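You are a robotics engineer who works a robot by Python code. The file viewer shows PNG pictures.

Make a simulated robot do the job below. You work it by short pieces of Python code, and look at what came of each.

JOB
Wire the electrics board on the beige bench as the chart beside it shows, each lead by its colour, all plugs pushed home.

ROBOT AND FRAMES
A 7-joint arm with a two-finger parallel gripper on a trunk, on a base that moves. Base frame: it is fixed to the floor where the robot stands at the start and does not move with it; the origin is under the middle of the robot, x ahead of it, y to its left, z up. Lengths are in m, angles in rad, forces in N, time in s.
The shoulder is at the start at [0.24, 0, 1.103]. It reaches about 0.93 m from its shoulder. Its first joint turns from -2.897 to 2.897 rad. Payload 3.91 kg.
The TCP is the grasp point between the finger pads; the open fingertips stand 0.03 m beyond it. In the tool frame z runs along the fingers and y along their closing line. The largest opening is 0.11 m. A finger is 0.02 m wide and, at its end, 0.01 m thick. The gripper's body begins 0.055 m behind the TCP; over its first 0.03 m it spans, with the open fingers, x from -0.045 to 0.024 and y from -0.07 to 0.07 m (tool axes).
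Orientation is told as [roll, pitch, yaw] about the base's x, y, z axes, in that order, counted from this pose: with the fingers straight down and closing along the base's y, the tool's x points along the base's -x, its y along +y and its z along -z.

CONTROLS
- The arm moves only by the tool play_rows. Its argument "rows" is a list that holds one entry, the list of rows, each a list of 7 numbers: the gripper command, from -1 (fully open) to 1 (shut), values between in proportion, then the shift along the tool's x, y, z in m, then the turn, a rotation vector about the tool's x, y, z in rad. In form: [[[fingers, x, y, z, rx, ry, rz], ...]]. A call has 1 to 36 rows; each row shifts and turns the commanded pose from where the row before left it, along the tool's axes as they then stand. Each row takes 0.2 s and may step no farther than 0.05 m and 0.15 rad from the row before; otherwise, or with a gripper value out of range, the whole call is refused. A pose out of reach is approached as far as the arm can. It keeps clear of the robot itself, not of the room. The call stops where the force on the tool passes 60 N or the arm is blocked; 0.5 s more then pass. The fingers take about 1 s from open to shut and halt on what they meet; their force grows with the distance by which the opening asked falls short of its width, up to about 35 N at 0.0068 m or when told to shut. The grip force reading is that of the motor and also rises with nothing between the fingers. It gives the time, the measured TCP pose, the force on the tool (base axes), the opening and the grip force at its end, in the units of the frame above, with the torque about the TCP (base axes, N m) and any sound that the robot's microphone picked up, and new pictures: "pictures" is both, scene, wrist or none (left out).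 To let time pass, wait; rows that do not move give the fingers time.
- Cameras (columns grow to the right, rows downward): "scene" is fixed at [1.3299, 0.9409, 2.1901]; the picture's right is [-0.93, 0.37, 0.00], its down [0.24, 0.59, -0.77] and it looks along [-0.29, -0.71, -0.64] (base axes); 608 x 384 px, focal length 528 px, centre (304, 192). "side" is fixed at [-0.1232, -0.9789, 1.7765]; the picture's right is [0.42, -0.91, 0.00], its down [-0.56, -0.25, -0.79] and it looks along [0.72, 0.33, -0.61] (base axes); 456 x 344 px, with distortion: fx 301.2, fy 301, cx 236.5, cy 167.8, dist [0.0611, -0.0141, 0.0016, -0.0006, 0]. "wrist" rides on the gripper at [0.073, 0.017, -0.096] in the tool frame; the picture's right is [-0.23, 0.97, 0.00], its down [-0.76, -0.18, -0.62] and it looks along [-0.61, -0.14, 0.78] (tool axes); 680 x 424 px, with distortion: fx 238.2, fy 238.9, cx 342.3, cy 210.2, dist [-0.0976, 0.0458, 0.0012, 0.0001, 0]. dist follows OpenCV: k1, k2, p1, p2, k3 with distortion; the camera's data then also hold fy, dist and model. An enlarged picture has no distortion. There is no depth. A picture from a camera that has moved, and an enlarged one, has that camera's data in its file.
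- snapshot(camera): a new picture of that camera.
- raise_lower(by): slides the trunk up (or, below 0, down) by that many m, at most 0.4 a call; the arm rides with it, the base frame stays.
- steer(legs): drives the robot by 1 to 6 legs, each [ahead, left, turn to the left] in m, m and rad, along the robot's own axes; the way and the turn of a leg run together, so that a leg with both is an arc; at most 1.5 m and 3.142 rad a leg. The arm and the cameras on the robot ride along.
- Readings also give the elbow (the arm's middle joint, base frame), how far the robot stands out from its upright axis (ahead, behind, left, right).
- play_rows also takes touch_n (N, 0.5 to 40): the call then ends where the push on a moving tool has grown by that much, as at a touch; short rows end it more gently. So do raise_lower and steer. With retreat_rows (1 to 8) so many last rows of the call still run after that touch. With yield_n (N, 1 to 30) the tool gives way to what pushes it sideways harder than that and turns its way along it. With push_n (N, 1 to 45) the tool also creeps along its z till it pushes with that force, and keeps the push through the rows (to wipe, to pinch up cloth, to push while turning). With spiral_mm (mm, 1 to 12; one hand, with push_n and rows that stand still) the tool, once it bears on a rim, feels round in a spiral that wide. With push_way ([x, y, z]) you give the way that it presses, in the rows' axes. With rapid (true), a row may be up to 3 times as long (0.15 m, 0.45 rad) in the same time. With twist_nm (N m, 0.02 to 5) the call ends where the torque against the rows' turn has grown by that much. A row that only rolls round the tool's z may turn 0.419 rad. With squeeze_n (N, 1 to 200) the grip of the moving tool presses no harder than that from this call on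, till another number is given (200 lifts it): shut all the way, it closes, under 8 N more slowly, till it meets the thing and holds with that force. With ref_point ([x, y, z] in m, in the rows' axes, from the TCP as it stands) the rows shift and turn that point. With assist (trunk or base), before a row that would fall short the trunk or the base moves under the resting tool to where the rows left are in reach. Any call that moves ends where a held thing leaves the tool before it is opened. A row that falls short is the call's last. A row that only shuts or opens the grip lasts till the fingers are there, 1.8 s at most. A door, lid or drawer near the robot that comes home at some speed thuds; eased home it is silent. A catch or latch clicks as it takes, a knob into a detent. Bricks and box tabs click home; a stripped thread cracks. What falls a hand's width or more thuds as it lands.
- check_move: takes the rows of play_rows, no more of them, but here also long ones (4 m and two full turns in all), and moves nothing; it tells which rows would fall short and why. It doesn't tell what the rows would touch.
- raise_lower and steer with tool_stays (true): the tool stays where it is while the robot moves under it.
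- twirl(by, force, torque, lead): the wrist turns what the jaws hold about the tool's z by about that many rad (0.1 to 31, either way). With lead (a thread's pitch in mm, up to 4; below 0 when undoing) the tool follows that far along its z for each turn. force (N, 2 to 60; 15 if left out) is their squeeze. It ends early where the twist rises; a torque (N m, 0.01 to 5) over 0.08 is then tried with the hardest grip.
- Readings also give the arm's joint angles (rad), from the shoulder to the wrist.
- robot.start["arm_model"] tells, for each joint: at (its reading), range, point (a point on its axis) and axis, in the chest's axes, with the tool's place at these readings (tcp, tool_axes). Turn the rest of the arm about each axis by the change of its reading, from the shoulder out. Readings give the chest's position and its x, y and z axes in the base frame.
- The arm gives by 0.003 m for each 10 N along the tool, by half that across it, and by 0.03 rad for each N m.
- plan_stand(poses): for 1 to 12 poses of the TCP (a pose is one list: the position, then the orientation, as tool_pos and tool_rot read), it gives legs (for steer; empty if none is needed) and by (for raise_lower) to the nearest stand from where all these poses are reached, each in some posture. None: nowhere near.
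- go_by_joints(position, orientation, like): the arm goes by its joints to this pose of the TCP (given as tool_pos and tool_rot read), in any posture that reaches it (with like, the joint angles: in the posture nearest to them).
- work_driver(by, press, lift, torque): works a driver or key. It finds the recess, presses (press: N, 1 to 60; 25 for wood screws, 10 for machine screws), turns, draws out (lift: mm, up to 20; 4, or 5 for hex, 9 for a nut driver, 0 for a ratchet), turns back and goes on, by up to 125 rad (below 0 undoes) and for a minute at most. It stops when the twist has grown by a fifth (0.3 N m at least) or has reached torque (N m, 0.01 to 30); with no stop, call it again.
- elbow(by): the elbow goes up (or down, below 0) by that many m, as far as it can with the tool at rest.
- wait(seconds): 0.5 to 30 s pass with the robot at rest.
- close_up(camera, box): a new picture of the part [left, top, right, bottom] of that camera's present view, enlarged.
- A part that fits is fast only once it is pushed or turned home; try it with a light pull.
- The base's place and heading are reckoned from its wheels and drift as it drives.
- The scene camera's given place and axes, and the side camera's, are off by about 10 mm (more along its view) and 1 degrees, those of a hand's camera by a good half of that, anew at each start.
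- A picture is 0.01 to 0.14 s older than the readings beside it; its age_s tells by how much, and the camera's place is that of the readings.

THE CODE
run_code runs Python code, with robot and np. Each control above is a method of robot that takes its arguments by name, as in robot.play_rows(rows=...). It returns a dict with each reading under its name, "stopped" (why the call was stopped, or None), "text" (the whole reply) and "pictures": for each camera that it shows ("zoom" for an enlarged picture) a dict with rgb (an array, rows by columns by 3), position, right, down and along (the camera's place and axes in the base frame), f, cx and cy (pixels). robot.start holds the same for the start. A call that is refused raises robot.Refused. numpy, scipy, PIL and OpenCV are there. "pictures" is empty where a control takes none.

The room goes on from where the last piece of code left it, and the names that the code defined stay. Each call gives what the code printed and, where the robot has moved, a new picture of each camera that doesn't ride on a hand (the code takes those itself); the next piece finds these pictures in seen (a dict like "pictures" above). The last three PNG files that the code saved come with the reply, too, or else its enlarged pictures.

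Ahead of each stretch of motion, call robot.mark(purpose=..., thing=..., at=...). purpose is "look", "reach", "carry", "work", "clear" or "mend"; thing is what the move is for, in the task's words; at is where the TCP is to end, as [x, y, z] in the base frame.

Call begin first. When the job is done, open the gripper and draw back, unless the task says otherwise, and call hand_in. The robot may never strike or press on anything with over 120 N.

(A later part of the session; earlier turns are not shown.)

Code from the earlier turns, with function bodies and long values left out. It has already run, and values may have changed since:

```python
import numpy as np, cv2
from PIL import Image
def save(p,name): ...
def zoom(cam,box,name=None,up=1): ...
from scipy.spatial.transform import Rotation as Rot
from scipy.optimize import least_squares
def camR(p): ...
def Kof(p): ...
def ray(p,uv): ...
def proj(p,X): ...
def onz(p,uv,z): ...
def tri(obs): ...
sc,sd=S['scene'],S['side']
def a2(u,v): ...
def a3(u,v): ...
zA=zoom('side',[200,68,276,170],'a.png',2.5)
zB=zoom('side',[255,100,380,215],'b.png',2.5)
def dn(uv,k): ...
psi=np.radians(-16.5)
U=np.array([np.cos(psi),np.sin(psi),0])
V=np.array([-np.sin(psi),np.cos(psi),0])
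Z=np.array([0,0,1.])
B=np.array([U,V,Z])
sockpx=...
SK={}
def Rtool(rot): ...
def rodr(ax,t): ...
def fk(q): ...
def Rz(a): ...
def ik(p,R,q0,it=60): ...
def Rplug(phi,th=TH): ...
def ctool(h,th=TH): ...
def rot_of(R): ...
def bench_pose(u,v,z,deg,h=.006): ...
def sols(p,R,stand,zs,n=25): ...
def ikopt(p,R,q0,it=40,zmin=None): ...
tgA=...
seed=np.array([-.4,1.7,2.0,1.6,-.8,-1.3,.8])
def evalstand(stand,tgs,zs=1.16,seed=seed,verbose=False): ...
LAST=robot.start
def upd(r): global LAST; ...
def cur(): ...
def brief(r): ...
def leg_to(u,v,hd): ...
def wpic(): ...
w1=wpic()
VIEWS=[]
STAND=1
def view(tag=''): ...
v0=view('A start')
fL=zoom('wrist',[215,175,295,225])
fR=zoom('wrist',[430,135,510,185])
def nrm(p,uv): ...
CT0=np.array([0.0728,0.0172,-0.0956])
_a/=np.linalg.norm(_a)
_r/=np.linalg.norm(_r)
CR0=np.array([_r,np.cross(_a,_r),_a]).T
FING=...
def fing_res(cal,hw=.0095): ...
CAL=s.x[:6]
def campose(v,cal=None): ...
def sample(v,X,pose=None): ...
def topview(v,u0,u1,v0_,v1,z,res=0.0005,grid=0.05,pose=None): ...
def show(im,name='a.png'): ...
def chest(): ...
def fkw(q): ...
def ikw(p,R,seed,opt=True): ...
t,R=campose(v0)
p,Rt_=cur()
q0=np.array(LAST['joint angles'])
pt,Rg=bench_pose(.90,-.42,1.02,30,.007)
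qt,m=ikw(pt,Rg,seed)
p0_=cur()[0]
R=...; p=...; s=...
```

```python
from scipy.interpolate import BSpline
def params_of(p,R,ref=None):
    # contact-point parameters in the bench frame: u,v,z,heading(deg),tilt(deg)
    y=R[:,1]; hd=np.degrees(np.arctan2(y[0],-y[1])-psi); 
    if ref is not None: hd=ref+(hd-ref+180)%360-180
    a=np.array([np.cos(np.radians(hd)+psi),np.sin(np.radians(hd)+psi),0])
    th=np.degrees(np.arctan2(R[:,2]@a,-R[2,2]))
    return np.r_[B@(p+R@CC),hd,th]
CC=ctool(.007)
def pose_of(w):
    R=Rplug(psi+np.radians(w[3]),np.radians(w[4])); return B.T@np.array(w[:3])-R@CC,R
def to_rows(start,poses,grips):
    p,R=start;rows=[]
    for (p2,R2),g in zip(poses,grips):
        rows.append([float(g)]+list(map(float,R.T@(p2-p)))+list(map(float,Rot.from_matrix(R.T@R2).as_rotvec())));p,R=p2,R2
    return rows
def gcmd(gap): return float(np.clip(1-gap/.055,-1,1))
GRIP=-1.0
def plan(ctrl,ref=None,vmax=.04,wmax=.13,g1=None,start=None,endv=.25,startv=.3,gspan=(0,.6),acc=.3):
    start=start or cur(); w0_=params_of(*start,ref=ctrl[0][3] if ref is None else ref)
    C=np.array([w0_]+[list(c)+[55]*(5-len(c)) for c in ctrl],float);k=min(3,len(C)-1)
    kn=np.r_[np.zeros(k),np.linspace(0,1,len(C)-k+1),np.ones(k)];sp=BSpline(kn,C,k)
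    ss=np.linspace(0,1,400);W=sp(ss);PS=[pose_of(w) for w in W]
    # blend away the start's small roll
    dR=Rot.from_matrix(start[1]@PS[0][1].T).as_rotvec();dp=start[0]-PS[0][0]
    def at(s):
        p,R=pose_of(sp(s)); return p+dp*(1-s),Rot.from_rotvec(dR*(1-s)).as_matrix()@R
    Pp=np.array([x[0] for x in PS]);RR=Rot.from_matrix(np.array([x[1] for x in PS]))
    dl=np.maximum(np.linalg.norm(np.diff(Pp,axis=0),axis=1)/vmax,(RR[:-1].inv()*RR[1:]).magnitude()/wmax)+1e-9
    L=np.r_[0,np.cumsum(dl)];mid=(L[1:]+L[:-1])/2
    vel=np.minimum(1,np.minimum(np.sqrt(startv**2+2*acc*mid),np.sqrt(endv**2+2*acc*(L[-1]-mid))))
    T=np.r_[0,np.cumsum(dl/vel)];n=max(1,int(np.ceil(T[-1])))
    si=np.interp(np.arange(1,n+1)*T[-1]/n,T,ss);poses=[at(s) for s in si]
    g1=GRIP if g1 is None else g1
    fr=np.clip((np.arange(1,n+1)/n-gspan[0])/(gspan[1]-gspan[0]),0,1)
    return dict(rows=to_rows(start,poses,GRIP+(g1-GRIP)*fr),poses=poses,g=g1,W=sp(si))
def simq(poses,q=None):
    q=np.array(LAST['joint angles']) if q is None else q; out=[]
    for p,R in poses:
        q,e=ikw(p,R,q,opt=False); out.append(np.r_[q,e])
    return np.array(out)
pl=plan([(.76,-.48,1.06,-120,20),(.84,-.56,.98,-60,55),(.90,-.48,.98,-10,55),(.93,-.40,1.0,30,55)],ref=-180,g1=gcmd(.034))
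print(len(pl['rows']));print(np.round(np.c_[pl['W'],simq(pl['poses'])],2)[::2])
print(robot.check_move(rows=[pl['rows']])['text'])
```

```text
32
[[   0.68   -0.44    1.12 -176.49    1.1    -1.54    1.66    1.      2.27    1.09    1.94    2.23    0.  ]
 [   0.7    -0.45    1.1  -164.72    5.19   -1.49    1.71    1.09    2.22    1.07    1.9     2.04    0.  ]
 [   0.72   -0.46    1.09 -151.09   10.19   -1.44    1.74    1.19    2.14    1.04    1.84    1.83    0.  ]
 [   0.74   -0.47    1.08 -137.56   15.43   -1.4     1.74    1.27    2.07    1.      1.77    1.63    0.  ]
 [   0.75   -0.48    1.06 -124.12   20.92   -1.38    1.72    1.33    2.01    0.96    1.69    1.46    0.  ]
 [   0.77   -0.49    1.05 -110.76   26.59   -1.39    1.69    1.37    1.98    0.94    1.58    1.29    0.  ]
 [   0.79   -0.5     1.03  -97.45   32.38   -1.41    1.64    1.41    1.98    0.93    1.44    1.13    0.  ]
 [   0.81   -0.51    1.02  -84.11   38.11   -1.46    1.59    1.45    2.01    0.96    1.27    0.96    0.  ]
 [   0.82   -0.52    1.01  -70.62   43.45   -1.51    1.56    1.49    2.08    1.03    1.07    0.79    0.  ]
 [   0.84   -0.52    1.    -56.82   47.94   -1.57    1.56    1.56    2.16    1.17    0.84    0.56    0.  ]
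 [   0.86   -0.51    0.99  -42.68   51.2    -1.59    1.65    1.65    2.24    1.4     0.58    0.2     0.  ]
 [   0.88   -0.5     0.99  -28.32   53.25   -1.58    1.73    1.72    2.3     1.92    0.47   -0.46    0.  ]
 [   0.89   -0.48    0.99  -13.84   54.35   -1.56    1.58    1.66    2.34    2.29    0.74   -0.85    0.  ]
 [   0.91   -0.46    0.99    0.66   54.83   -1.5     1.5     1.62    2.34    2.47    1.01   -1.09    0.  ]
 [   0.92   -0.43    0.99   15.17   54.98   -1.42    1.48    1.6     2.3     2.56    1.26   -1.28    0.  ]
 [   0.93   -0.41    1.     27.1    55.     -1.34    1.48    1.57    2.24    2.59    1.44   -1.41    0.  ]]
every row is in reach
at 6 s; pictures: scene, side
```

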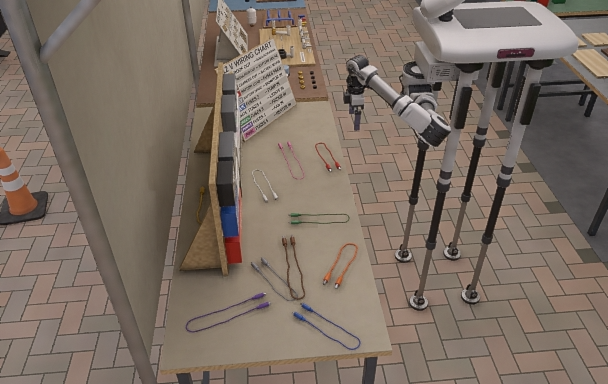

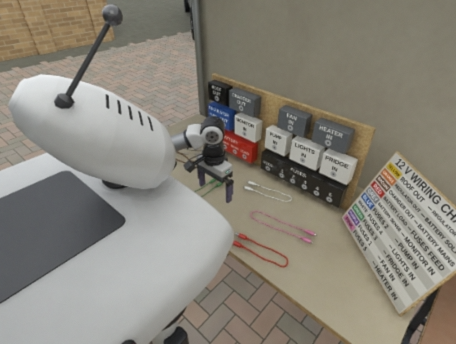

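```python
tgA['white']=(1.035,-.314,.848,85);tgA['white2']=(.995,-.325,.848,90);tgA['red']=(.76,-.495,.85,80);tgA['pink']=(.957,-.68,.848,-77)
print('q6<0');evalstand((.168,-.572,0),tgA,zs=1.151,verbose=True)
print('q6>0');evalstand((.168,-.572,0),tgA,zs=1.151,seed=np.array([-.8,1.5,1.7,1.6,2.3,1.3,-1.7]),verbose=True)
for tgt in [(.88,-.42,1.05,30,55),(.88,-.45,1.08,0,65),(.87,-.5,1.1,0,60)]:
    pt,Rg=pose_of(tgt);qt,m=ikw(pt,Rg,seed);d=(pt-p0_)/np.linalg.norm(pt-p0_)
    print(qt,m,max(np.linalg.norm(np.cross(fkw(q0+s*(qt-q0))[0]-p0_,d)) for s in np.linspace(0,1,21)))
```

```text
q6<0
white 0.39 [-0.66  1.55  2.03  1.18 -0.88 -1.62  1.  ] [ 0.71 -0.38  1.13]
white2 0.34 [-0.67  1.64  2.13  1.31 -1.03 -1.66  0.83] [ 0.71 -0.37  1.16]
green 0.65 [-1.72  1.48  1.92  1.71  1.66  0.28  0.06] [ 0.39 -0.21  1.11]
red 0.21 [-0.55  1.87  2.28  2.25 -1.29 -1.8   0.05] [ 0.72 -0.41  1.23]
pink 0.68 [-0.97  1.45  1.89  1.66  0.78  0.62  1.22] [ 0.64 -0.3   1.1 ]
F5 0.69 [-0.7   1.47  1.78  1.73 -0.47 -1.04  1.71] [ 0.7  -0.37  1.11]
F3 0.69 [-0.95  1.47  1.78  1.76 -0.51 -0.87  1.87] [ 0.64 -0.3   1.11]
LIGHTS 0.67 [-1.02  1.5   1.47  1.8  -0.79 -1.03  2.19] [ 0.63 -0.29  1.13]
HEATER 0.62 [-0.76  1.54  1.18  1.73 -0.84 -1.36  2.24] [ 0.69 -0.35  1.15]
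FRIDGE 0.66 [-0.74  1.51  1.48  1.79 -0.67 -1.22  1.97] [ 0.7  -0.36  1.13]
FEED 0.62 [-1.2   1.54  1.83  1.56 -0.86 -0.48  2.3 ] [ 0.57 -0.25  1.13]
LOAD 0.71 [-1.25  1.46  1.72  1.2   1.55  0.43  0.09] [ 0.55 -0.24  1.11]
q6>0
white 0.41 [-0.65  1.58  2.08  1.18  2.21  1.6  -2.16] [ 0.71 -0.38  1.14]
white2 0.34 [-0.67  1.64  2.13  1.31  2.11  1.67 -2.31] [ 0.71 -0.37  1.16]
green 0.38 [-1.58  1.74  2.18  1.71  2.04 -0.02 -0.57] [ 0.43 -0.21  1.19]
red -0.0 [-0.69  1.68  2.14  2.25  1.99  2.01 -3.  ] [ 0.7  -0.37  1.17]
pink 0.15 [-0.68  1.89  2.41  1.66  2.62 -0.55 -0.97] [ 0.69 -0.37  1.24]
F5 0.24 [-0.65  1.65  1.94  1.73  2.62  0.96 -1.62] [ 0.71 -0.38  1.17]
F3 0.23 [-0.94  1.51  1.82  1.76  2.63  0.84 -1.32] [ 0.65 -0.3   1.12]
LIGHTS 0.52 [-1.02  1.54  1.51  1.8   2.34  1.   -0.98] [ 0.63 -0.28  1.14]
HEATER 0.58 [-0.78  1.58  1.22  1.73  2.27  1.33 -0.93] [ 0.69 -0.34  1.17]
FRIDGE 0.44 [-0.74  1.61  1.57  1.79  2.42  1.15 -1.25] [ 0.7  -0.35  1.17]
FEED 0.59 [-1.22  1.48  1.77  1.56  2.27  0.53 -0.75] [ 0.56 -0.25  1.11]
LOAD 0.69 [-1.24  1.47  1.74  1.2   1.53  0.42  0.09] [ 0.56 -0.24  1.11]
[-1.3738  1.6545  1.4899  2.386  -0.7271 -1.5383  1.5866] 0.1796321499941258 0.2861682550633918
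[-1.6321  1.5347  1.4503  2.4661 -0.6965 -0.9721  2.0442] 0.0995033051259755 0.2362449858974091
[-1.4726  1.5271  1.3085  2.4967 -0.8437 -1.2233  2.0299] 0.06891561419472891 0.25683646274235256
at 6 s; pictures: none, as the robot has not moved
```

```python
def run(pl,check=True,**kw):
    global GRIP
    rows=pl['rows']
    assert len(rows)<=36,len(rows)
    if check:
        t=robot.check_move(rows=[rows])['text']
        if 'every row is in reach' not in t: print('NOT RUN:',t); return None
    r=upd(robot.play_rows(rows=[rows],**kw)); GRIP=pl['g']; brief(r)
    p,R=cur();pe,Re=pl['poses'][-1]
    print('   err mm',np.round(B@(p-pe)*1000,1),'rad',np.round(B@Rot.from_matrix(R@Re.T).as_rotvec(),4),'params',params_of(p,R,ref=pl['W'][-1][3]) if 'W' in pl else '')
    return r
def full(v,name='a.png',k=2): Image.fromarray(v['full']['rgb']).resize((int(680*k),int(424*k)),Image.LANCZOS).save(name)
robot.mark(purpose='reach',thing='white lead',at=[float(x) for x in pl['poses'][-1][0]])
run(pl)
v1=view('way in');full(v1)
```

```text
stopped: None | t 13.5 tcp [ 0.7614 -0.652   1.0203] bench [ 0.9152 -0.4089  1.0203] rot [ 0.001  0.964 -2.906] F [-0.3835 -0.1136  0.5   ] T [ 0.   -0.01  0.01] gap 0.0342 gf 0.0
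   q [-1.32  1.52  1.59  2.22  2.57  1.46 -1.48] elbow [ 0.5175 -0.2318  1.1334] chest z 1.1501
   >> joints allow a turn about the tool's z of: [4.887, -1.92]
   err mm [-0.7 -0.8  1.9] rad [ 0.0015 -0.0038 -0.0008] params [ 0.9294 -0.4007  1.002  29.9514 55.2331]
at 14 s; pictures: scene, side, a.png
```

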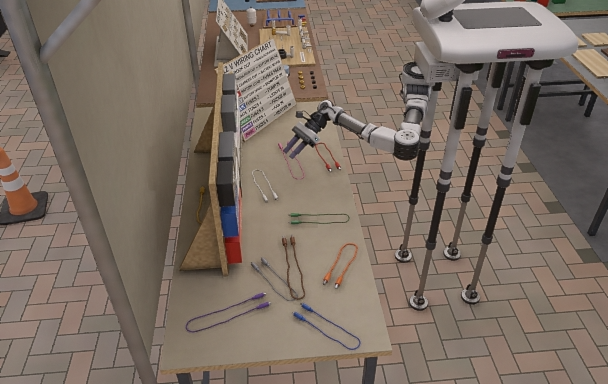

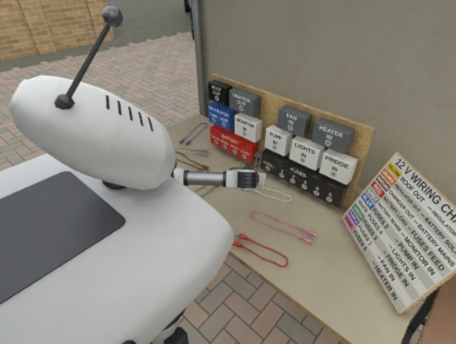

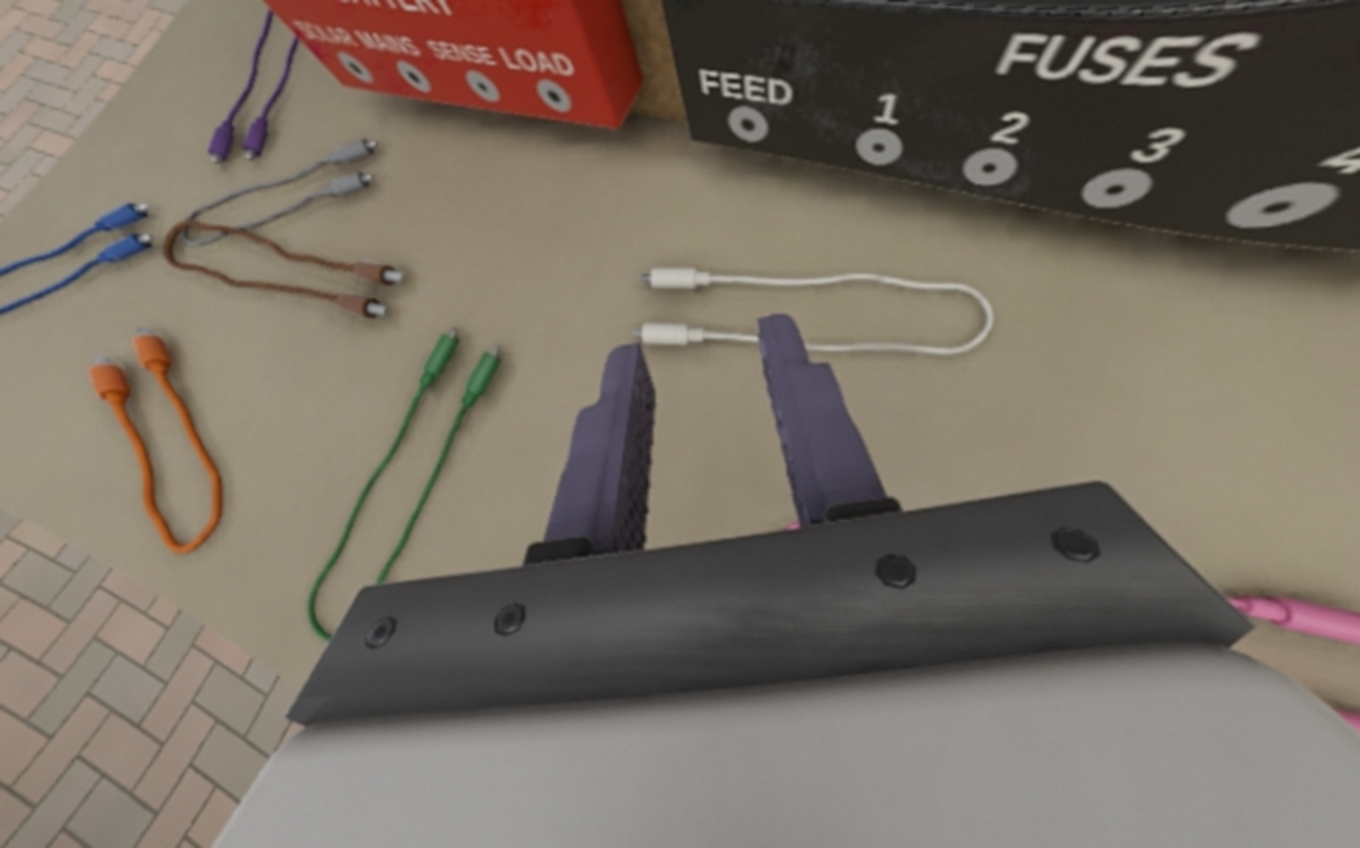

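```python
def frontview(v,v0_,v1,z0,z1,u,res=0.0005,pose=None):
    zs=np.arange(z1,z0,-res);vs=np.arange(v1,v0_,-res)
    X=zs[:,None,None]*Z+vs[None,:,None]*V+u*U
    return sample(v,X,pose)
a=topview(v0,.96,1.1,-.54,-.26,.848,res=.00025,grid=.02);b=topview(v1,.96,1.1,-.54,-.26,.848,res=.00025,grid=.02)
show(np.vstack([a,b]))
show(frontview(v1,-.66,.06,.85,1.0,1.112,res=.0005),'b.png')
```

```text
at 14 s; pictures: a.png, b.png
```

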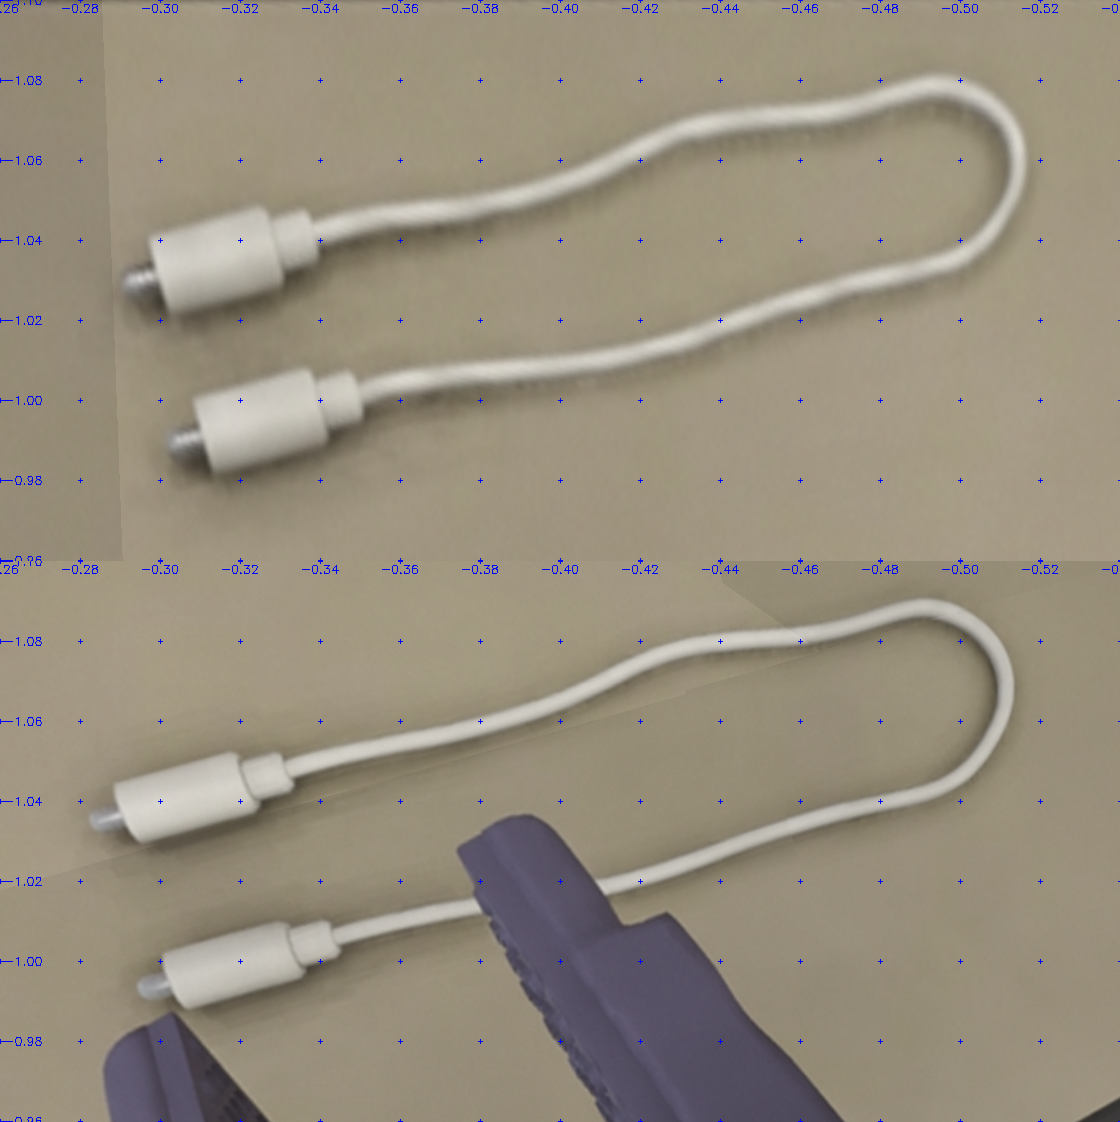

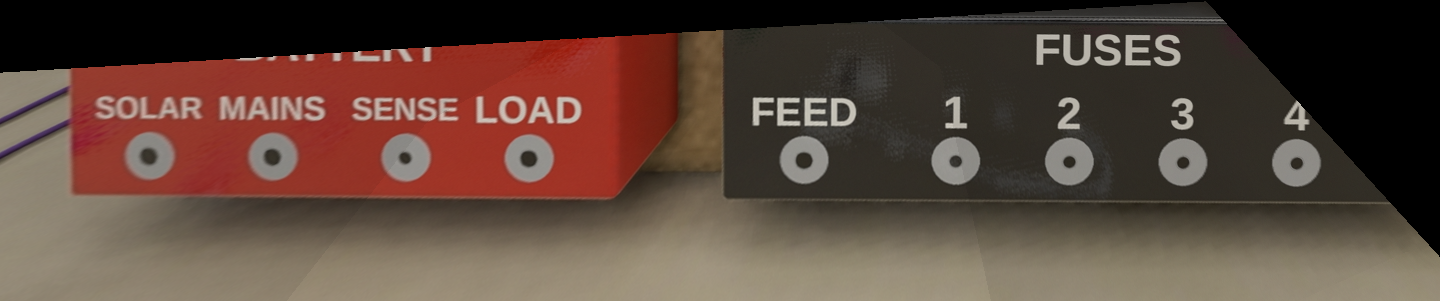

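```python
OBS={}   # (view id, name) -> (normalized xy, sigma rad)
def n_of(v,X):
    t,R=campose(v); c=(np.array(X)-t)@R; return c[:2]/c[2]
def addtop(v,name,px,u1,v1_,z,res,sig=.002):
    X=(u1-px[1]*res)*U+(v1_-px[0]*res)*V+z*Z; OBS[(v['id'],name)]=(n_of(v,X),sig)
def wray(v,n):
    t,R=campose(v); d=R@np.r_[n,1]; return t,d/np.linalg.norm(d)
def triw(name):
    A=np.zeros((3,3));b=np.zeros(3);rs=[wray(VIEWS[i],o[0]) for (i,k),o in OBS.items() if k==name]
    for t,d in rs: M=np.eye(3)-np.outer(d,d);A+=M;b+=M@t
    X=np.linalg.solve(A,b); return X,[np.linalg.norm(np.cross(X-t,d)) for t,d in rs]
for nm,pa,pb in [('w1tip',(133,284),(98,821)),('w2tip',(179,444),(146,988)),('w1rear',(314,236),(288,771)),('w2rear',(358,395),(335,938))]:
    addtop(v0,nm,pa,1.1,-.26,.848,.00025);addtop(v1,nm,(pb[0],pb[1]-561),1.1,-.26,.848,.00025)
    X,r=triw(nm);print(nm,B@X,np.round(r,4))
a=topview(v0,.88,1.12,-.15,.33,.848,res=.0004,grid=.05);b=topview(v1,.88,1.12,-.15,.33,.848,res=.0004,grid=.05)
show(np.vstack([a,b])); print(a.shape)
```

```text
w1tip [ 1.033  -0.2889  0.8476] [0.0042 0.0042]
w2tip [ 0.9916 -0.3009  0.8482] [0.0039 0.0039]
w1rear [ 1.0484 -0.334   0.8436] [0.0035 0.0035]
w2rear [ 1.006  -0.3459  0.845 ] [0.003 0.003]
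(601, 1200, 3)
at 14 s; pictures: a.png
```

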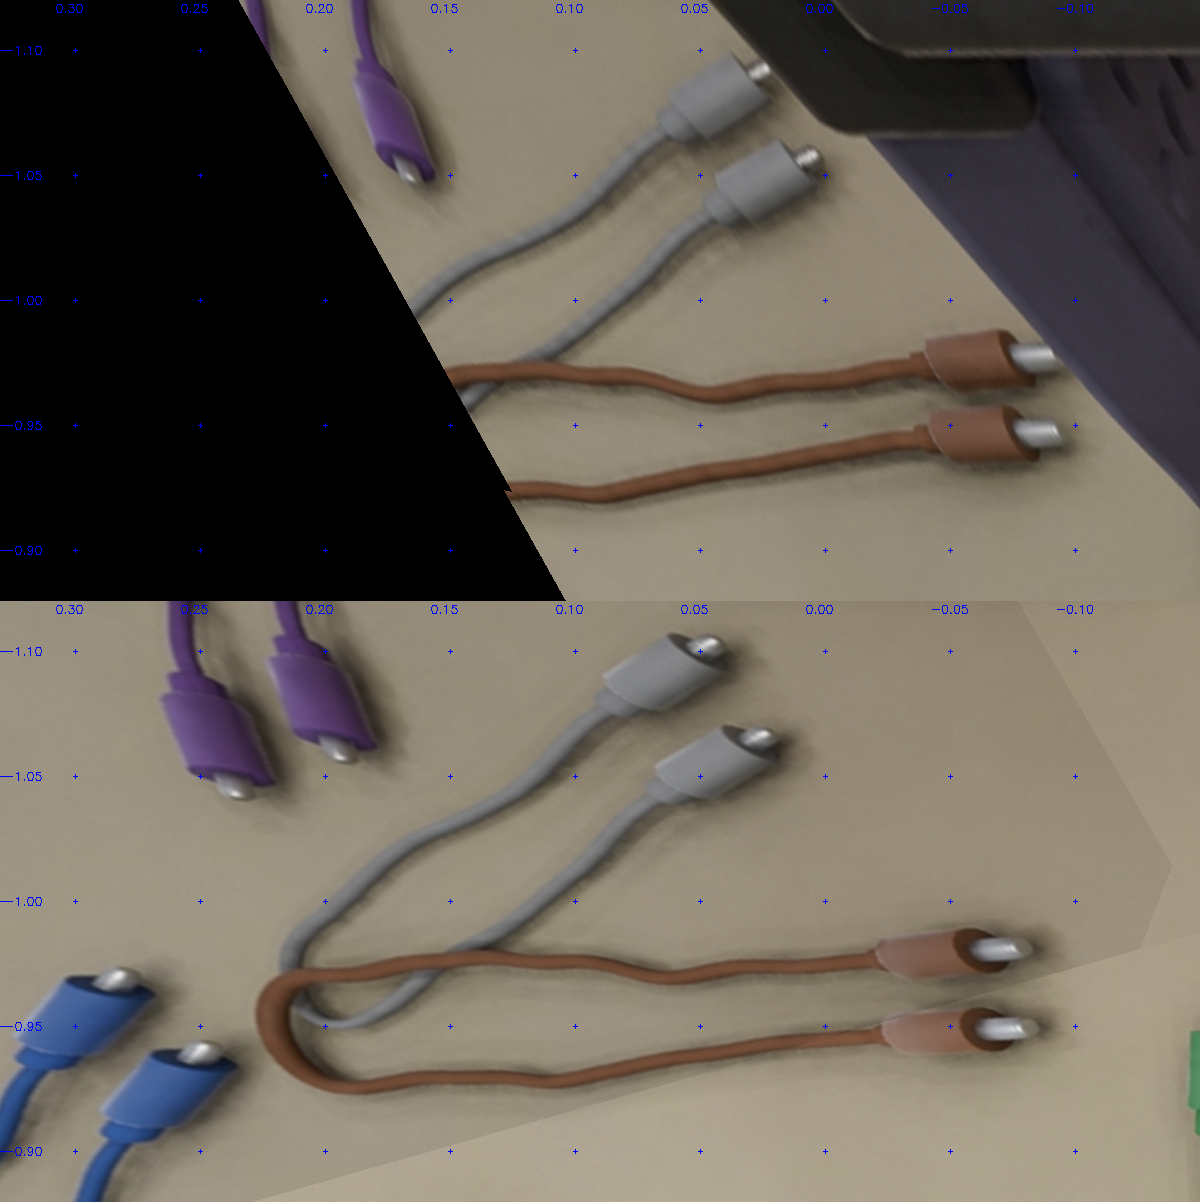

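```python
for nm,pa,pb in [('g1tip',(762,71),(711,647)),('g2tip',(810,157),(765,739)),('b1tip',(1050,358),(1021,948)),('b2tip',(1056,435),(1027,1028)),('p1tip',(409,176),(343,754))]:
    addtop(v0,nm,pa,1.12,.33,.848,.0004);addtop(v1,nm,(pb[0],pb[1]-601),1.12,.33,.848,.0004)
from scipy.ndimage import map_coordinates,gaussian_filter
def ringfit(im,res,c0,R=.0122,search=.02,ringcol=None):
    # im: front orthophoto; returns centre px, radius, inlier share
    f=gaussian_filter(im.astype(float),(1,1,0)); gy=np.stack([np.gradient(f[...,k],axis=0) for k in range(3)],-1);gx=np.stack([np.gradient(f[...,k],axis=1) for k in range(3)],-1)
    ang=np.linspace(0,2*np.pi,72,endpoint=False);ca,sa=np.cos(ang),np.sin(ang)
    best=(-1,)
    s=int(search/res);st=max(1,int(.0005/res))
    ys,xs=np.mgrid[int(c0[1])-s:int(c0[1])+s+1:st,int(c0[0])-s:int(c0[0])+s+1:st]
    H,W=im.shape[:2]
    for r in (R-.0006,R,R+.0006):
        sc_=np.zeros(xs.shape)
        for c,s_ in zip(ca,sa):
            px=np.clip((xs+r/res*c).round().astype(int),0,W-1);py=np.clip((ys+r/res*s_).round().astype(int),0,H-1)
            g=np.linalg.norm(gx[py,px]*c+gy[py,px]*s_,axis=-1)-np.linalg.norm(-gx[py,px]*s_+gy[py,px]*c,axis=-1); sc_+=np.clip(g,0,8)
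        i=np.unravel_index(sc_.argmax(),sc_.shape)
        if sc_[i]>best[0]: best=(sc_[i],xs[i],ys[i],r/res)
    x=np.array(best[1:],float)
    for it in range(3):
        rr=x[2]+np.arange(-.0013,.0013,.00005)/res;pts=[]
        for c,s_ in zip(ca,sa):
            co=[x[1]+rr*s_,x[0]+rr*c]
            g=np.linalg.norm(np.stack([map_coordinates(gx[...,k],co,order=1)*c+map_coordinates(gy[...,k],co,order=1)*s_ for k in range(3)]),axis=0)
            j=g.argmax()
            if g[j]>2.0 and 2<j<len(rr)-3:
                w=np.maximum(g-.7*g[j],0);r_=(w@rr)/w.sum();pts.append((x[0]+r_*c,x[1]+r_*s_))
        pts=np.array(pts)
        if len(pts)<15: return None
        s_=least_squares(lambda x:(np.linalg.norm(pts-x[:2],axis=1)-x[2])*res/.0002,x,loss='cauchy');x=s_.x
    return x[:2],x[2]*res,np.sum(abs(s_.fun)<2)/72
def findsock(v,k,search=.012,res=.0002,add=True,minin=.55,pose=None):
    s=B@SK[k];h=search+.016
    im=frontview(v,s[1]-h,s[1]+h,s[2]-h,s[2]+h,s[0],res,pose)
    if (im.sum(-1)>0).mean()<.5: return None
    o=ringfit(im,res,(h/res,h/res),search=search)
    if o is None: return None
    c,r,q=o; X=s[0]*U+(s[1]+h-c[0]*res)*V+(s[2]+h-c[1]*res)*Z
    im=im.copy();cv2.circle(im,(int(c[0]*16),int(c[1]*16)),int(r/res*16),(0,255,0),1,cv2.LINE_AA,4)
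    if q>=minin and add: OBS[(v['id'],k)]=(n_of(v,X),.001)
    return B@X,r,q,im
ims=[]
for k in ['SOLAR','MAINS','SENSE','LOAD','FEED','F1','F2','F3','F4']:
    o=findsock(v1,k,search=.025);print(k,o[:3]);ims.append(cv2.resize(o[3],(200,200)))
o=findsock(v0,'PANEL',search=.025);print(o and o[:3]);ims.append(cv2.resize(o[3],(200,200)))
show(np.vstack([np.hstack(ims[:5]),np.hstack(ims[5:])]))
fM=zoom('wrist',[290,148,420,228],'b.png',2);print(fM['f'])
```

```text
SOLAR (array([ 1.1087, -0.0209,  0.9255]), np.float64(0.011863065769927255), np.float64(0.9722222222222222))
MAINS (array([ 1.1087, -0.0816,  0.9251]), np.float64(0.011866119519231942), np.float64(1.0))
SENSE (array([ 1.1087, -0.1471,  0.9247]), np.float64(0.011894054122667202), np.float64(1.0))
LOAD (array([ 1.1087, -0.2078,  0.9243]), np.float64(0.011873181725807478), np.float64(1.0))
FEED (array([ 1.1087, -0.3433,  0.9235]), np.float64(0.011807632930148389), np.float64(1.0))
F1 (array([ 1.1087, -0.4179,  0.923 ]), np.float64(0.01179274332417542), np.float64(1.0))
F2 (array([ 1.1087, -0.4739,  0.9227]), np.float64(0.01177857776784945), np.float64(1.0))
F3 (array([ 1.1087, -0.5298,  0.9224]), np.float64(0.01176265974588071), np.float64(1.0))
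F4 (array([ 1.1087, -0.5857,  0.922 ]), np.float64(0.011746218805660439), np.float64(1.0))
(array([1.1087, 0.0028, 1.036 ]), np.float64(0.01237669785641754), np.float64(1.0))
1226.6
at 14 s; pictures: a.png, b.png
```

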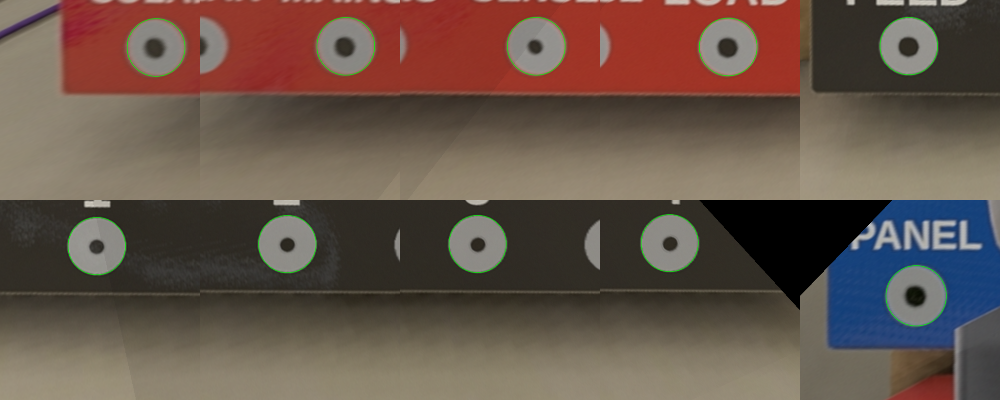

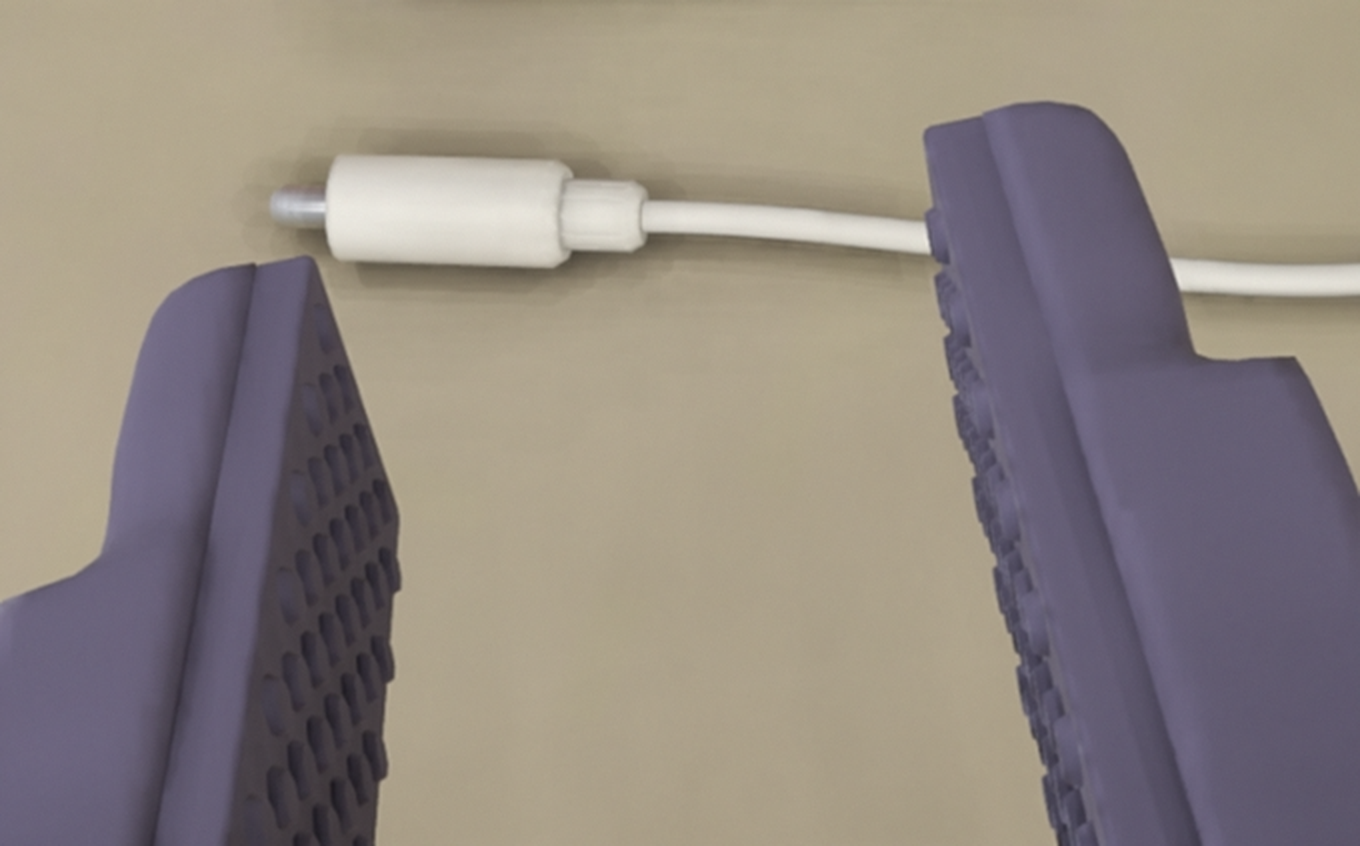

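```python
RHO={}
_fs=findsock
def findsock(v,k,search=.012,res=.0002,add=True,minin=.55):
    o=_fs(v,k,search,res,add,minin)
    if o is not None and add and o[2]>=max(minin,.8): RHO[(v['id'],k)]=o[1]/((B@SK[k])[0]-U@campose(v)[0])
    return o
for k in ['SOLAR','MAINS','SENSE','LOAD','FEED','F1','F2','F3','F4']: findsock(v1,k,search=.025)
findsock(v0,'PANEL',search=.025)
FING2=[(n,sx,sy,.1102) for n,(sx,sy) in FING]+[(nrm(fM,dn(uv,2))[0],sx,sy,.0342) for uv,sx,sy in [((313,255),1,-1),((400,522),-1,-1),((922,127),1,1)]]
# side camera sockets, refined by the ring finder
sideobs={}
for nm,zz in (('A',zA),('B',zB)):
    vs=dict(tiles=[zz],full=zz)
    for k,(p_,uv) in sockpx.items():
        if p_ is zz:
            pose=(zz['position'],camR(zz)); o=_fs(vs,k,search=.004,add=False,pose=pose)
            c=(B.T@o[0]-pose[0])@pose[1]; sideobs[k]=c[:2]/c[2]; print(k,round(o[1],4),round(o[2],2),end='; ')
names=list(SK);ROW={k:(0 if SK[k][2]<.95 else 1 if SK[k][2]<1.1 else 2) for k in names}
PAR=dict(cal=CAL.copy(),sv=np.array([(B@SK[k])[1] for k in names]),rz=np.array([.91,1.04,1.165]),ring=np.array([.0125]),side=np.zeros(6),tab=np.array([.841]),fing=np.array([.0096,0.,0.]))
PAR['st1']=np.array([psi,1.12,0.])
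PZ={}  # name -> height above the bench top
for k in ['w1tip','w2tip','w1rear','w2rear','g1tip','g2tip','p1tip']: PZ[k]=(.007,.001)
for k in ['b1tip','b2tip']: PZ[k]=(.008,.0015)
def sockw(P,k,st):
    s=P['st%d'%st]; return Rz(s[0])@np.array([s[1],P['sv'][names.index(k)]+s[2],P['rz'][ROW[k]]])
def BA(free_views=None,verbose=True,fixed=()):
    global CAL,psi,U,V,B,TAB
    obs=[(i,k,o) for (i,k),o in OBS.items() if free_views is None or i in free_views]
    vids=sorted({i for i,k,o in obs}); pts=sorted({k for i,k,o in obs if k not in names})
    for i in vids: PAR.setdefault('v%d'%i,np.zeros(6))
    for k in pts:
        if 'p_'+k not in PAR:
            i,o=[(i,o) for i,kk,o in obs if kk==k][0]; t,d=wray(VIEWS[i],o[0]); PAR['p_'+k]=t+d*(PAR['tab'][0]+.007-t[2])/d[2]
    sts=sorted({VIEWS[i]['stand'] for i in vids})
    keys=[k for k in ['cal','sv','rz','ring','side','tab','fing']+['st%d'%s for s in sts]+['v%d'%i for i in vids]+['p_'+k for k in pts] if k not in fixed]
    sz=np.cumsum([0]+[len(PAR[k]) for k in keys]);x0=np.concatenate([PAR[k] for k in keys])
    base={}
    for i in vids:
        w=VIEWS[i]['full'];u_,_,vt=np.linalg.svd(camR(w));base[i]=(w['position'],u_@vt)
    def f(x,det=False):
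        P=dict(PAR);P.update({k:x[sz[j]:sz[j+1]] for j,k in enumerate(keys)});cal=P['cal'];Rc=Rot.from_rotvec(cal[3:]).as_matrix()
        r=[cal[:3]/.005,cal[3:]/.008,(P['ring']-.0125)/.0003,P['side'][:3]/.02,P['side'][3:]/.025,P['st1'][2:]/1e-4,(P['fing']-[.01,0,0])/[.0007,.0005,.0007]]
        cp={}
        for i in vids:
            a=P['v%d'%i];t,R=base[i];cp[i]=(t+R@cal[:3]+a[:3],Rot.from_rotvec(a[3:]).as_matrix()@R@Rc);r+=[a[:3]/.0005,a[3:]/.002]
        D=[]
        for i,k,(n,sg) in obs:
            st=VIEWS[i]['stand'];X=sockw(P,k,st) if k in names else P['p_'+k]
            t,R=cp[i];c=(X-t)@R;e=(c[:2]/c[2]-n)/(1+n@n)**.75;r.append(e/sg);D.append((i,k,e))
            if (i,k) in RHO:
                s=P['st%d'%st];r.append([(RHO[(i,k)]*(s[1]-Rz(s[0])[:,0]@t)-P['ring'][0])/.00012])
        for k in pts:
            if k in PZ: r.append([(P['p_'+k][2]-P['tab'][0]-PZ[k][0])/PZ[k][1]])
        Rs=camR(sd)@Rot.from_rotvec(P['side'][3:]).as_matrix();ts=sd['position']+P['side'][:3]
        for k,n in sideobs.items():
            c=(sockw(P,k,1)-ts)@Rs;r.append((c[:2]/c[2]-n)/.0003)
        RC=CR0@Rc;tc=CT0+CR0@cal[:3]
        for n,sx,sy,g in FING2:
            c=RC.T@(np.array([sx*P['fing'][0],sy*(g/2+P['fing'][1]),.03+P['fing'][2]])-tc);r.append((c[:2]/c[2]-n)/.003)
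        r=np.concatenate(r)
        return (r,D) if det else r
    s=least_squares(f,x0,loss='soft_l1',f_scale=2,x_scale=.001)
    for j,k in enumerate(keys): PAR[k]=s.x[sz[j]:sz[j+1]].copy()
    CAL=PAR['cal']
    for i in vids: VIEWS[i]['adj']=PAR['v%d'%i]
    setstand()
    if verbose:
        r,D=f(s.x,True);cov=np.linalg.pinv(s.jac.T@s.jac);sdv=np.sqrt(np.diag(cov))
        for j,k in enumerate(keys):
            if k in ('cal','rz','ring','tab','fing','st%d'%STAND): print(k,PAR[k],'+-',sdv[sz[j]:sz[j+1]])
        print('rms',np.sqrt(np.mean(r**2)).round(2),'worst',[(i,k,np.round(e,4)) for i,k,e in sorted(D,key=lambda d:-np.linalg.norm(d[2]))[:3]])
        for i in vids[-4:]: print(' adj',i,np.round(PAR['v%d'%i]*1000,1))
def setstand():
    global psi,U,V,B,TAB
    psi=PAR['st%d'%STAND][0];U=np.array([np.cos(psi),np.sin(psi),0]);V=np.array([-np.sin(psi),np.cos(psi),0]);B=np.array([U,V,Z]);TAB=PAR['tab'][0]
    for k in names: SK[k]=sockw(PAR,k,STAND)
print();BA();print(np.degrees(psi));print(dict(zip(names,np.round(PAR['sv'],4))));print(PAR['side'])
for k in ['w1tip','w1rear','w2tip','w2rear']: print(k,B@PAR['p_'+k])
```

```text
ROOF 0.0128 0.97; CHARGER 0.0127 1.0; PANEL 0.0127 0.99; REGOUT 0.0127 0.99; MONITOR 0.0125 1.0; SOLAR 0.0129 0.99; MAINS 0.0129 0.99; SENSE 0.0129 0.99; LOAD 0.0129 0.96; FAN 0.0127 1.0; HEATER 0.0126 1.0; PUMP 0.0125 0.97; LIGHTS 0.0125 1.0; FRIDGE 0.0124 1.0; FEED 0.0129 0.96; F1 0.0129 0.97; F2 0.0128 0.99; F3 0.0129 0.99; F4 0.0129 1.0; F5 0.0128 0.99; 
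cal [-0.0068 -0.0013 -0.0017 -0.0067  0.0043  0.0011] +- [0.0005 0.0007 0.0012 0.0034 0.0025 0.003 ]
rz [0.9069 1.0373 1.1629] +- [0.0021 0.0017 0.002 ]
ring [0.0127] +- [0.0001]
tab [0.845] +- [0.0032]
fing [ 0.0098  0.0006 -0.0003] +- [0.0002 0.0003 0.0007]
st1 [-0.2894  1.1253 -0.    ] +- [0.0044 0.0031 0.0001]
rms 0.3 worst [(0, 'w2tip', array([ 0.0019, -0.0006])), (0, 'w1tip', array([ 0.0016, -0.    ])), (1, 'w2tip', array([0.0012, 0.0002]))]
 adj 0 [ 0.1  0.1  0.1  0.9 -1.1  0.8]
 adj 1 [-0.1 -0.1 -0.1  0.3  0.4  0. ]
-16.57943160815777
{'ROOF': np.float64(-0.0037), 'CHARGER': np.float64(-0.1598), 'PANEL': np.float64(0.0211), 'REGOUT': np.float64(-0.0492), 'MONITOR': np.float64(-0.1851), 'SOLAR': np.float64(0.0108), 'MAINS': np.float64(-0.0545), 'SENSE': np.float64(-0.1249), 'LOAD': np.float64(-0.1902), 'FAN': np.float64(-0.4266), 'HEATER': np.float64(-0.5977), 'PUMP': np.float64(-0.3613), 'LIGHTS': np.float64(-0.5072), 'FRIDGE': np.float64(-0.648), 'FEED': np.float64(-0.3362), 'F1': np.float64(-0.4167), 'F2': np.float64(-0.477), 'F3': np.float64(-0.5374), 'F4': np.float64(-0.5978), 'F5': np.float64(-0.6581)}
[-0.0103 -0.0008 -0.0002  0.0117  0.0075 -0.0137]
w1tip [ 1.0322 -0.2875  0.8521]
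w1rear [ 1.0447 -0.3338  0.8519]
w2tip [ 0.9912 -0.2992  0.8522]
w2rear [ 1.0036 -0.3452  0.852 ]
at 14 s; pictures: none, as the robot has not moved
```

```python
pl=plan([(.99,-.36,.97,70),(1.036,-.322,.915,92),(1.037,-.318,.89,92)],g1=gcmd(.032))
print(len(pl['rows']));print(np.round(simq(pl['poses']),2)[-1])
robot.mark(purpose='reach',thing='white lead',at=[float(x) for x in pl['poses'][-1][0]])
run(pl)
v2=view('white1 hover');full(v2)
def socks(v,ks=None,search=.006,minin=.55):
    ims=[]
    for k in ks or names:
        t,R=campose(v);c=(SK[k]-t)@R
        if c[2]<=0 or abs(c[0]/c[2])>1.5 or abs(c[1]/c[2])>.95: continue
        d=SK[k]-t
        if (d@U)/np.linalg.norm(d)<.2: continue
        o=findsock(v,k,search=search,minin=minin)
        if o is None: continue
        print(k,'d mm',np.round((o[0]-B@SK[k])[1:]*1000,1),'r',round(o[1],4),'q',round(o[2],2),end=' | ');ims.append(cv2.resize(o[3],(160,160)))
    print();return np.hstack(ims) if ims else None
im=socks(v2)
a=topview(v2,.97,1.08,-.37,-.26,TAB+.007,res=.000125,grid=.01);show(a,'b.png')
```

```text
11
[-0.63  1.36  1.58  1.03  2.63  1.86 -1.94  0.  ]
stopped: None | t 16.1 tcp [ 0.8999 -0.6164  0.906 ] bench [ 1.0384 -0.334   0.906 ] rot [-0.012  0.954 -1.835] F [ 0.2692  0.4975 -0.6   ] T [ 0.01 -0.01  0.  ] gap 0.0321 gf 0.1
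   q [-0.59  1.54  1.91  1.02  2.26  1.74 -2.07] elbow [ 0.7124 -0.3986  1.1268] chest z 1.15
   >> joints allow a turn about the tool's z of: [5.061, -1.047]
   err mm [ 0.8  0.3 -2.4] rad [-0.0061  0.0067  0.0001] params [ 1.0377 -0.3178  0.8875 92.0025 54.6628]
FEED d mm [-0.  -1.9] r 0.013 q 1.0 |
at 16 s; pictures: scene, side, a.png, b.png
```

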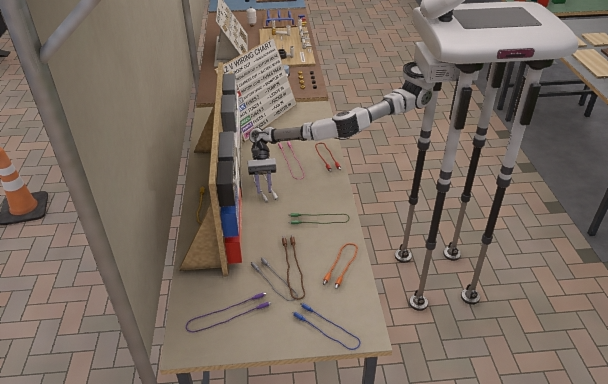

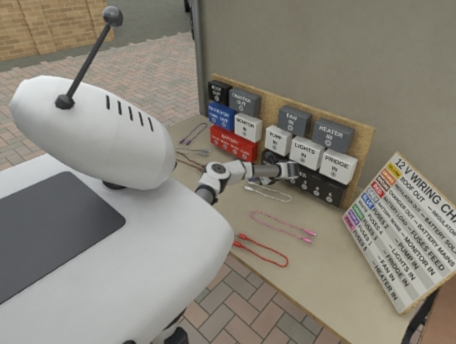

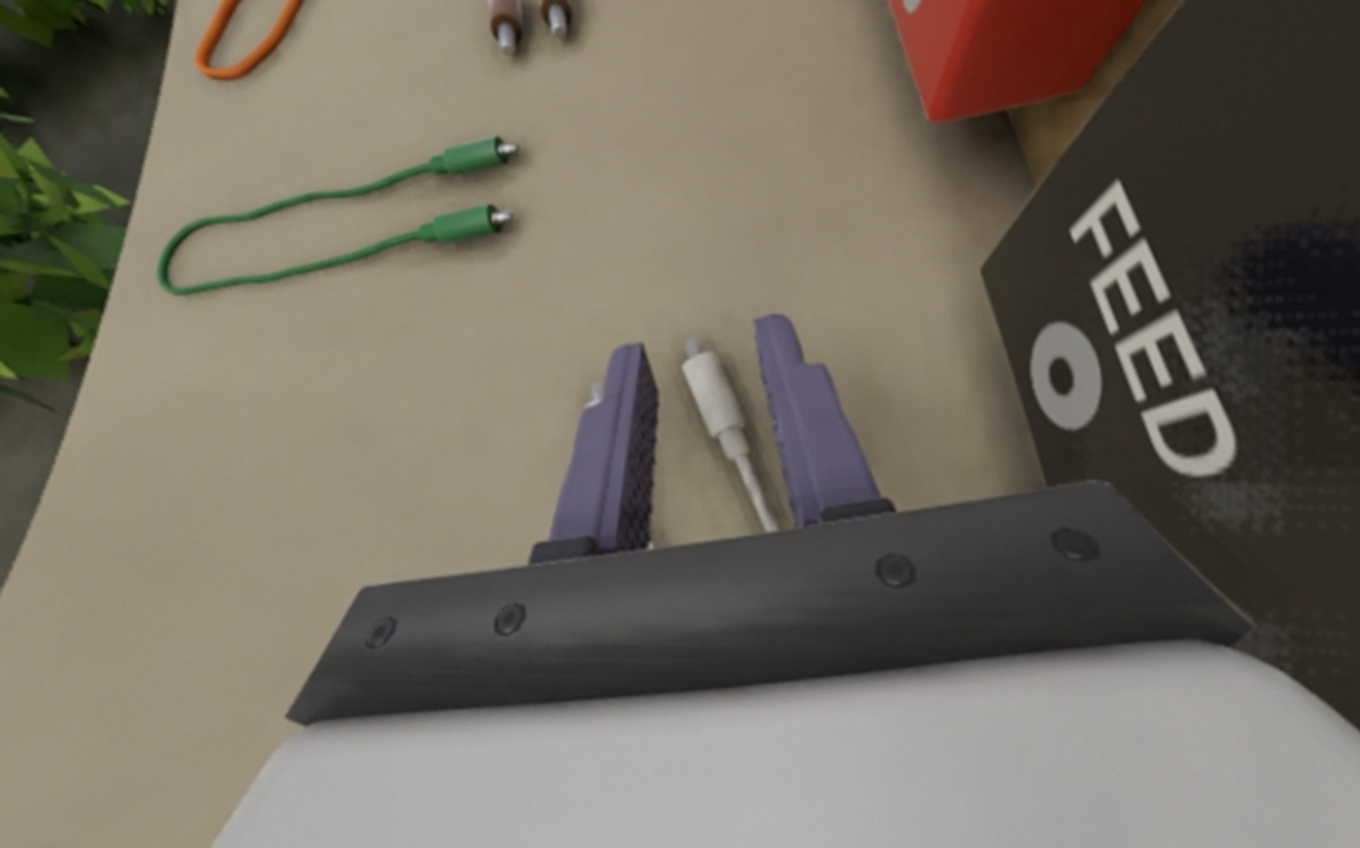

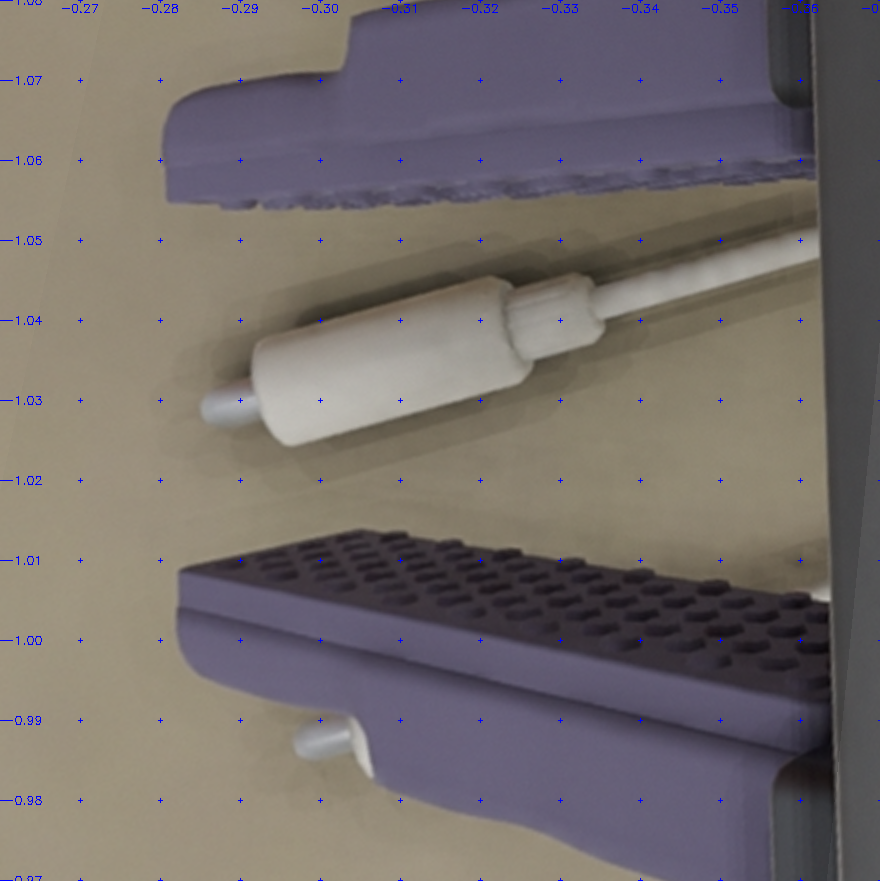

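```python
for nm,px in [('w1tip',(221,408)),('w2tip',(313,742)),('w1rear',(592,305))]: addtop(v2,nm,px,1.08,-.26,TAB+.007,.000125)
zc=TAB+.007
a=topview(v1,.88,1.0,-.23,-.03,zc,res=.0002,grid=.02);b=topview(v2,.88,1.0,-.23,-.03,zc,res=.0002,grid=.02);show(np.vstack([a,b]));print(a.shape)
for v in VIEWS:
    w=v['full'];print(v['R'].T@(w['position']-v['p']),Rot.from_matrix(CR0.T@v['R'].T@camR(w)).as_rotvec())
```

```text
(600, 1000, 3)
[ 0.0721  0.0168 -0.0953] [-0.0009 -0.0033  0.001 ]
[ 0.0726  0.0174 -0.0949] [-0.0017  0.0005  0.0009]
[ 0.0732  0.0165 -0.0961] [ 0.0007  0.0015 -0.    ]
at 16 s; pictures: a.png
```

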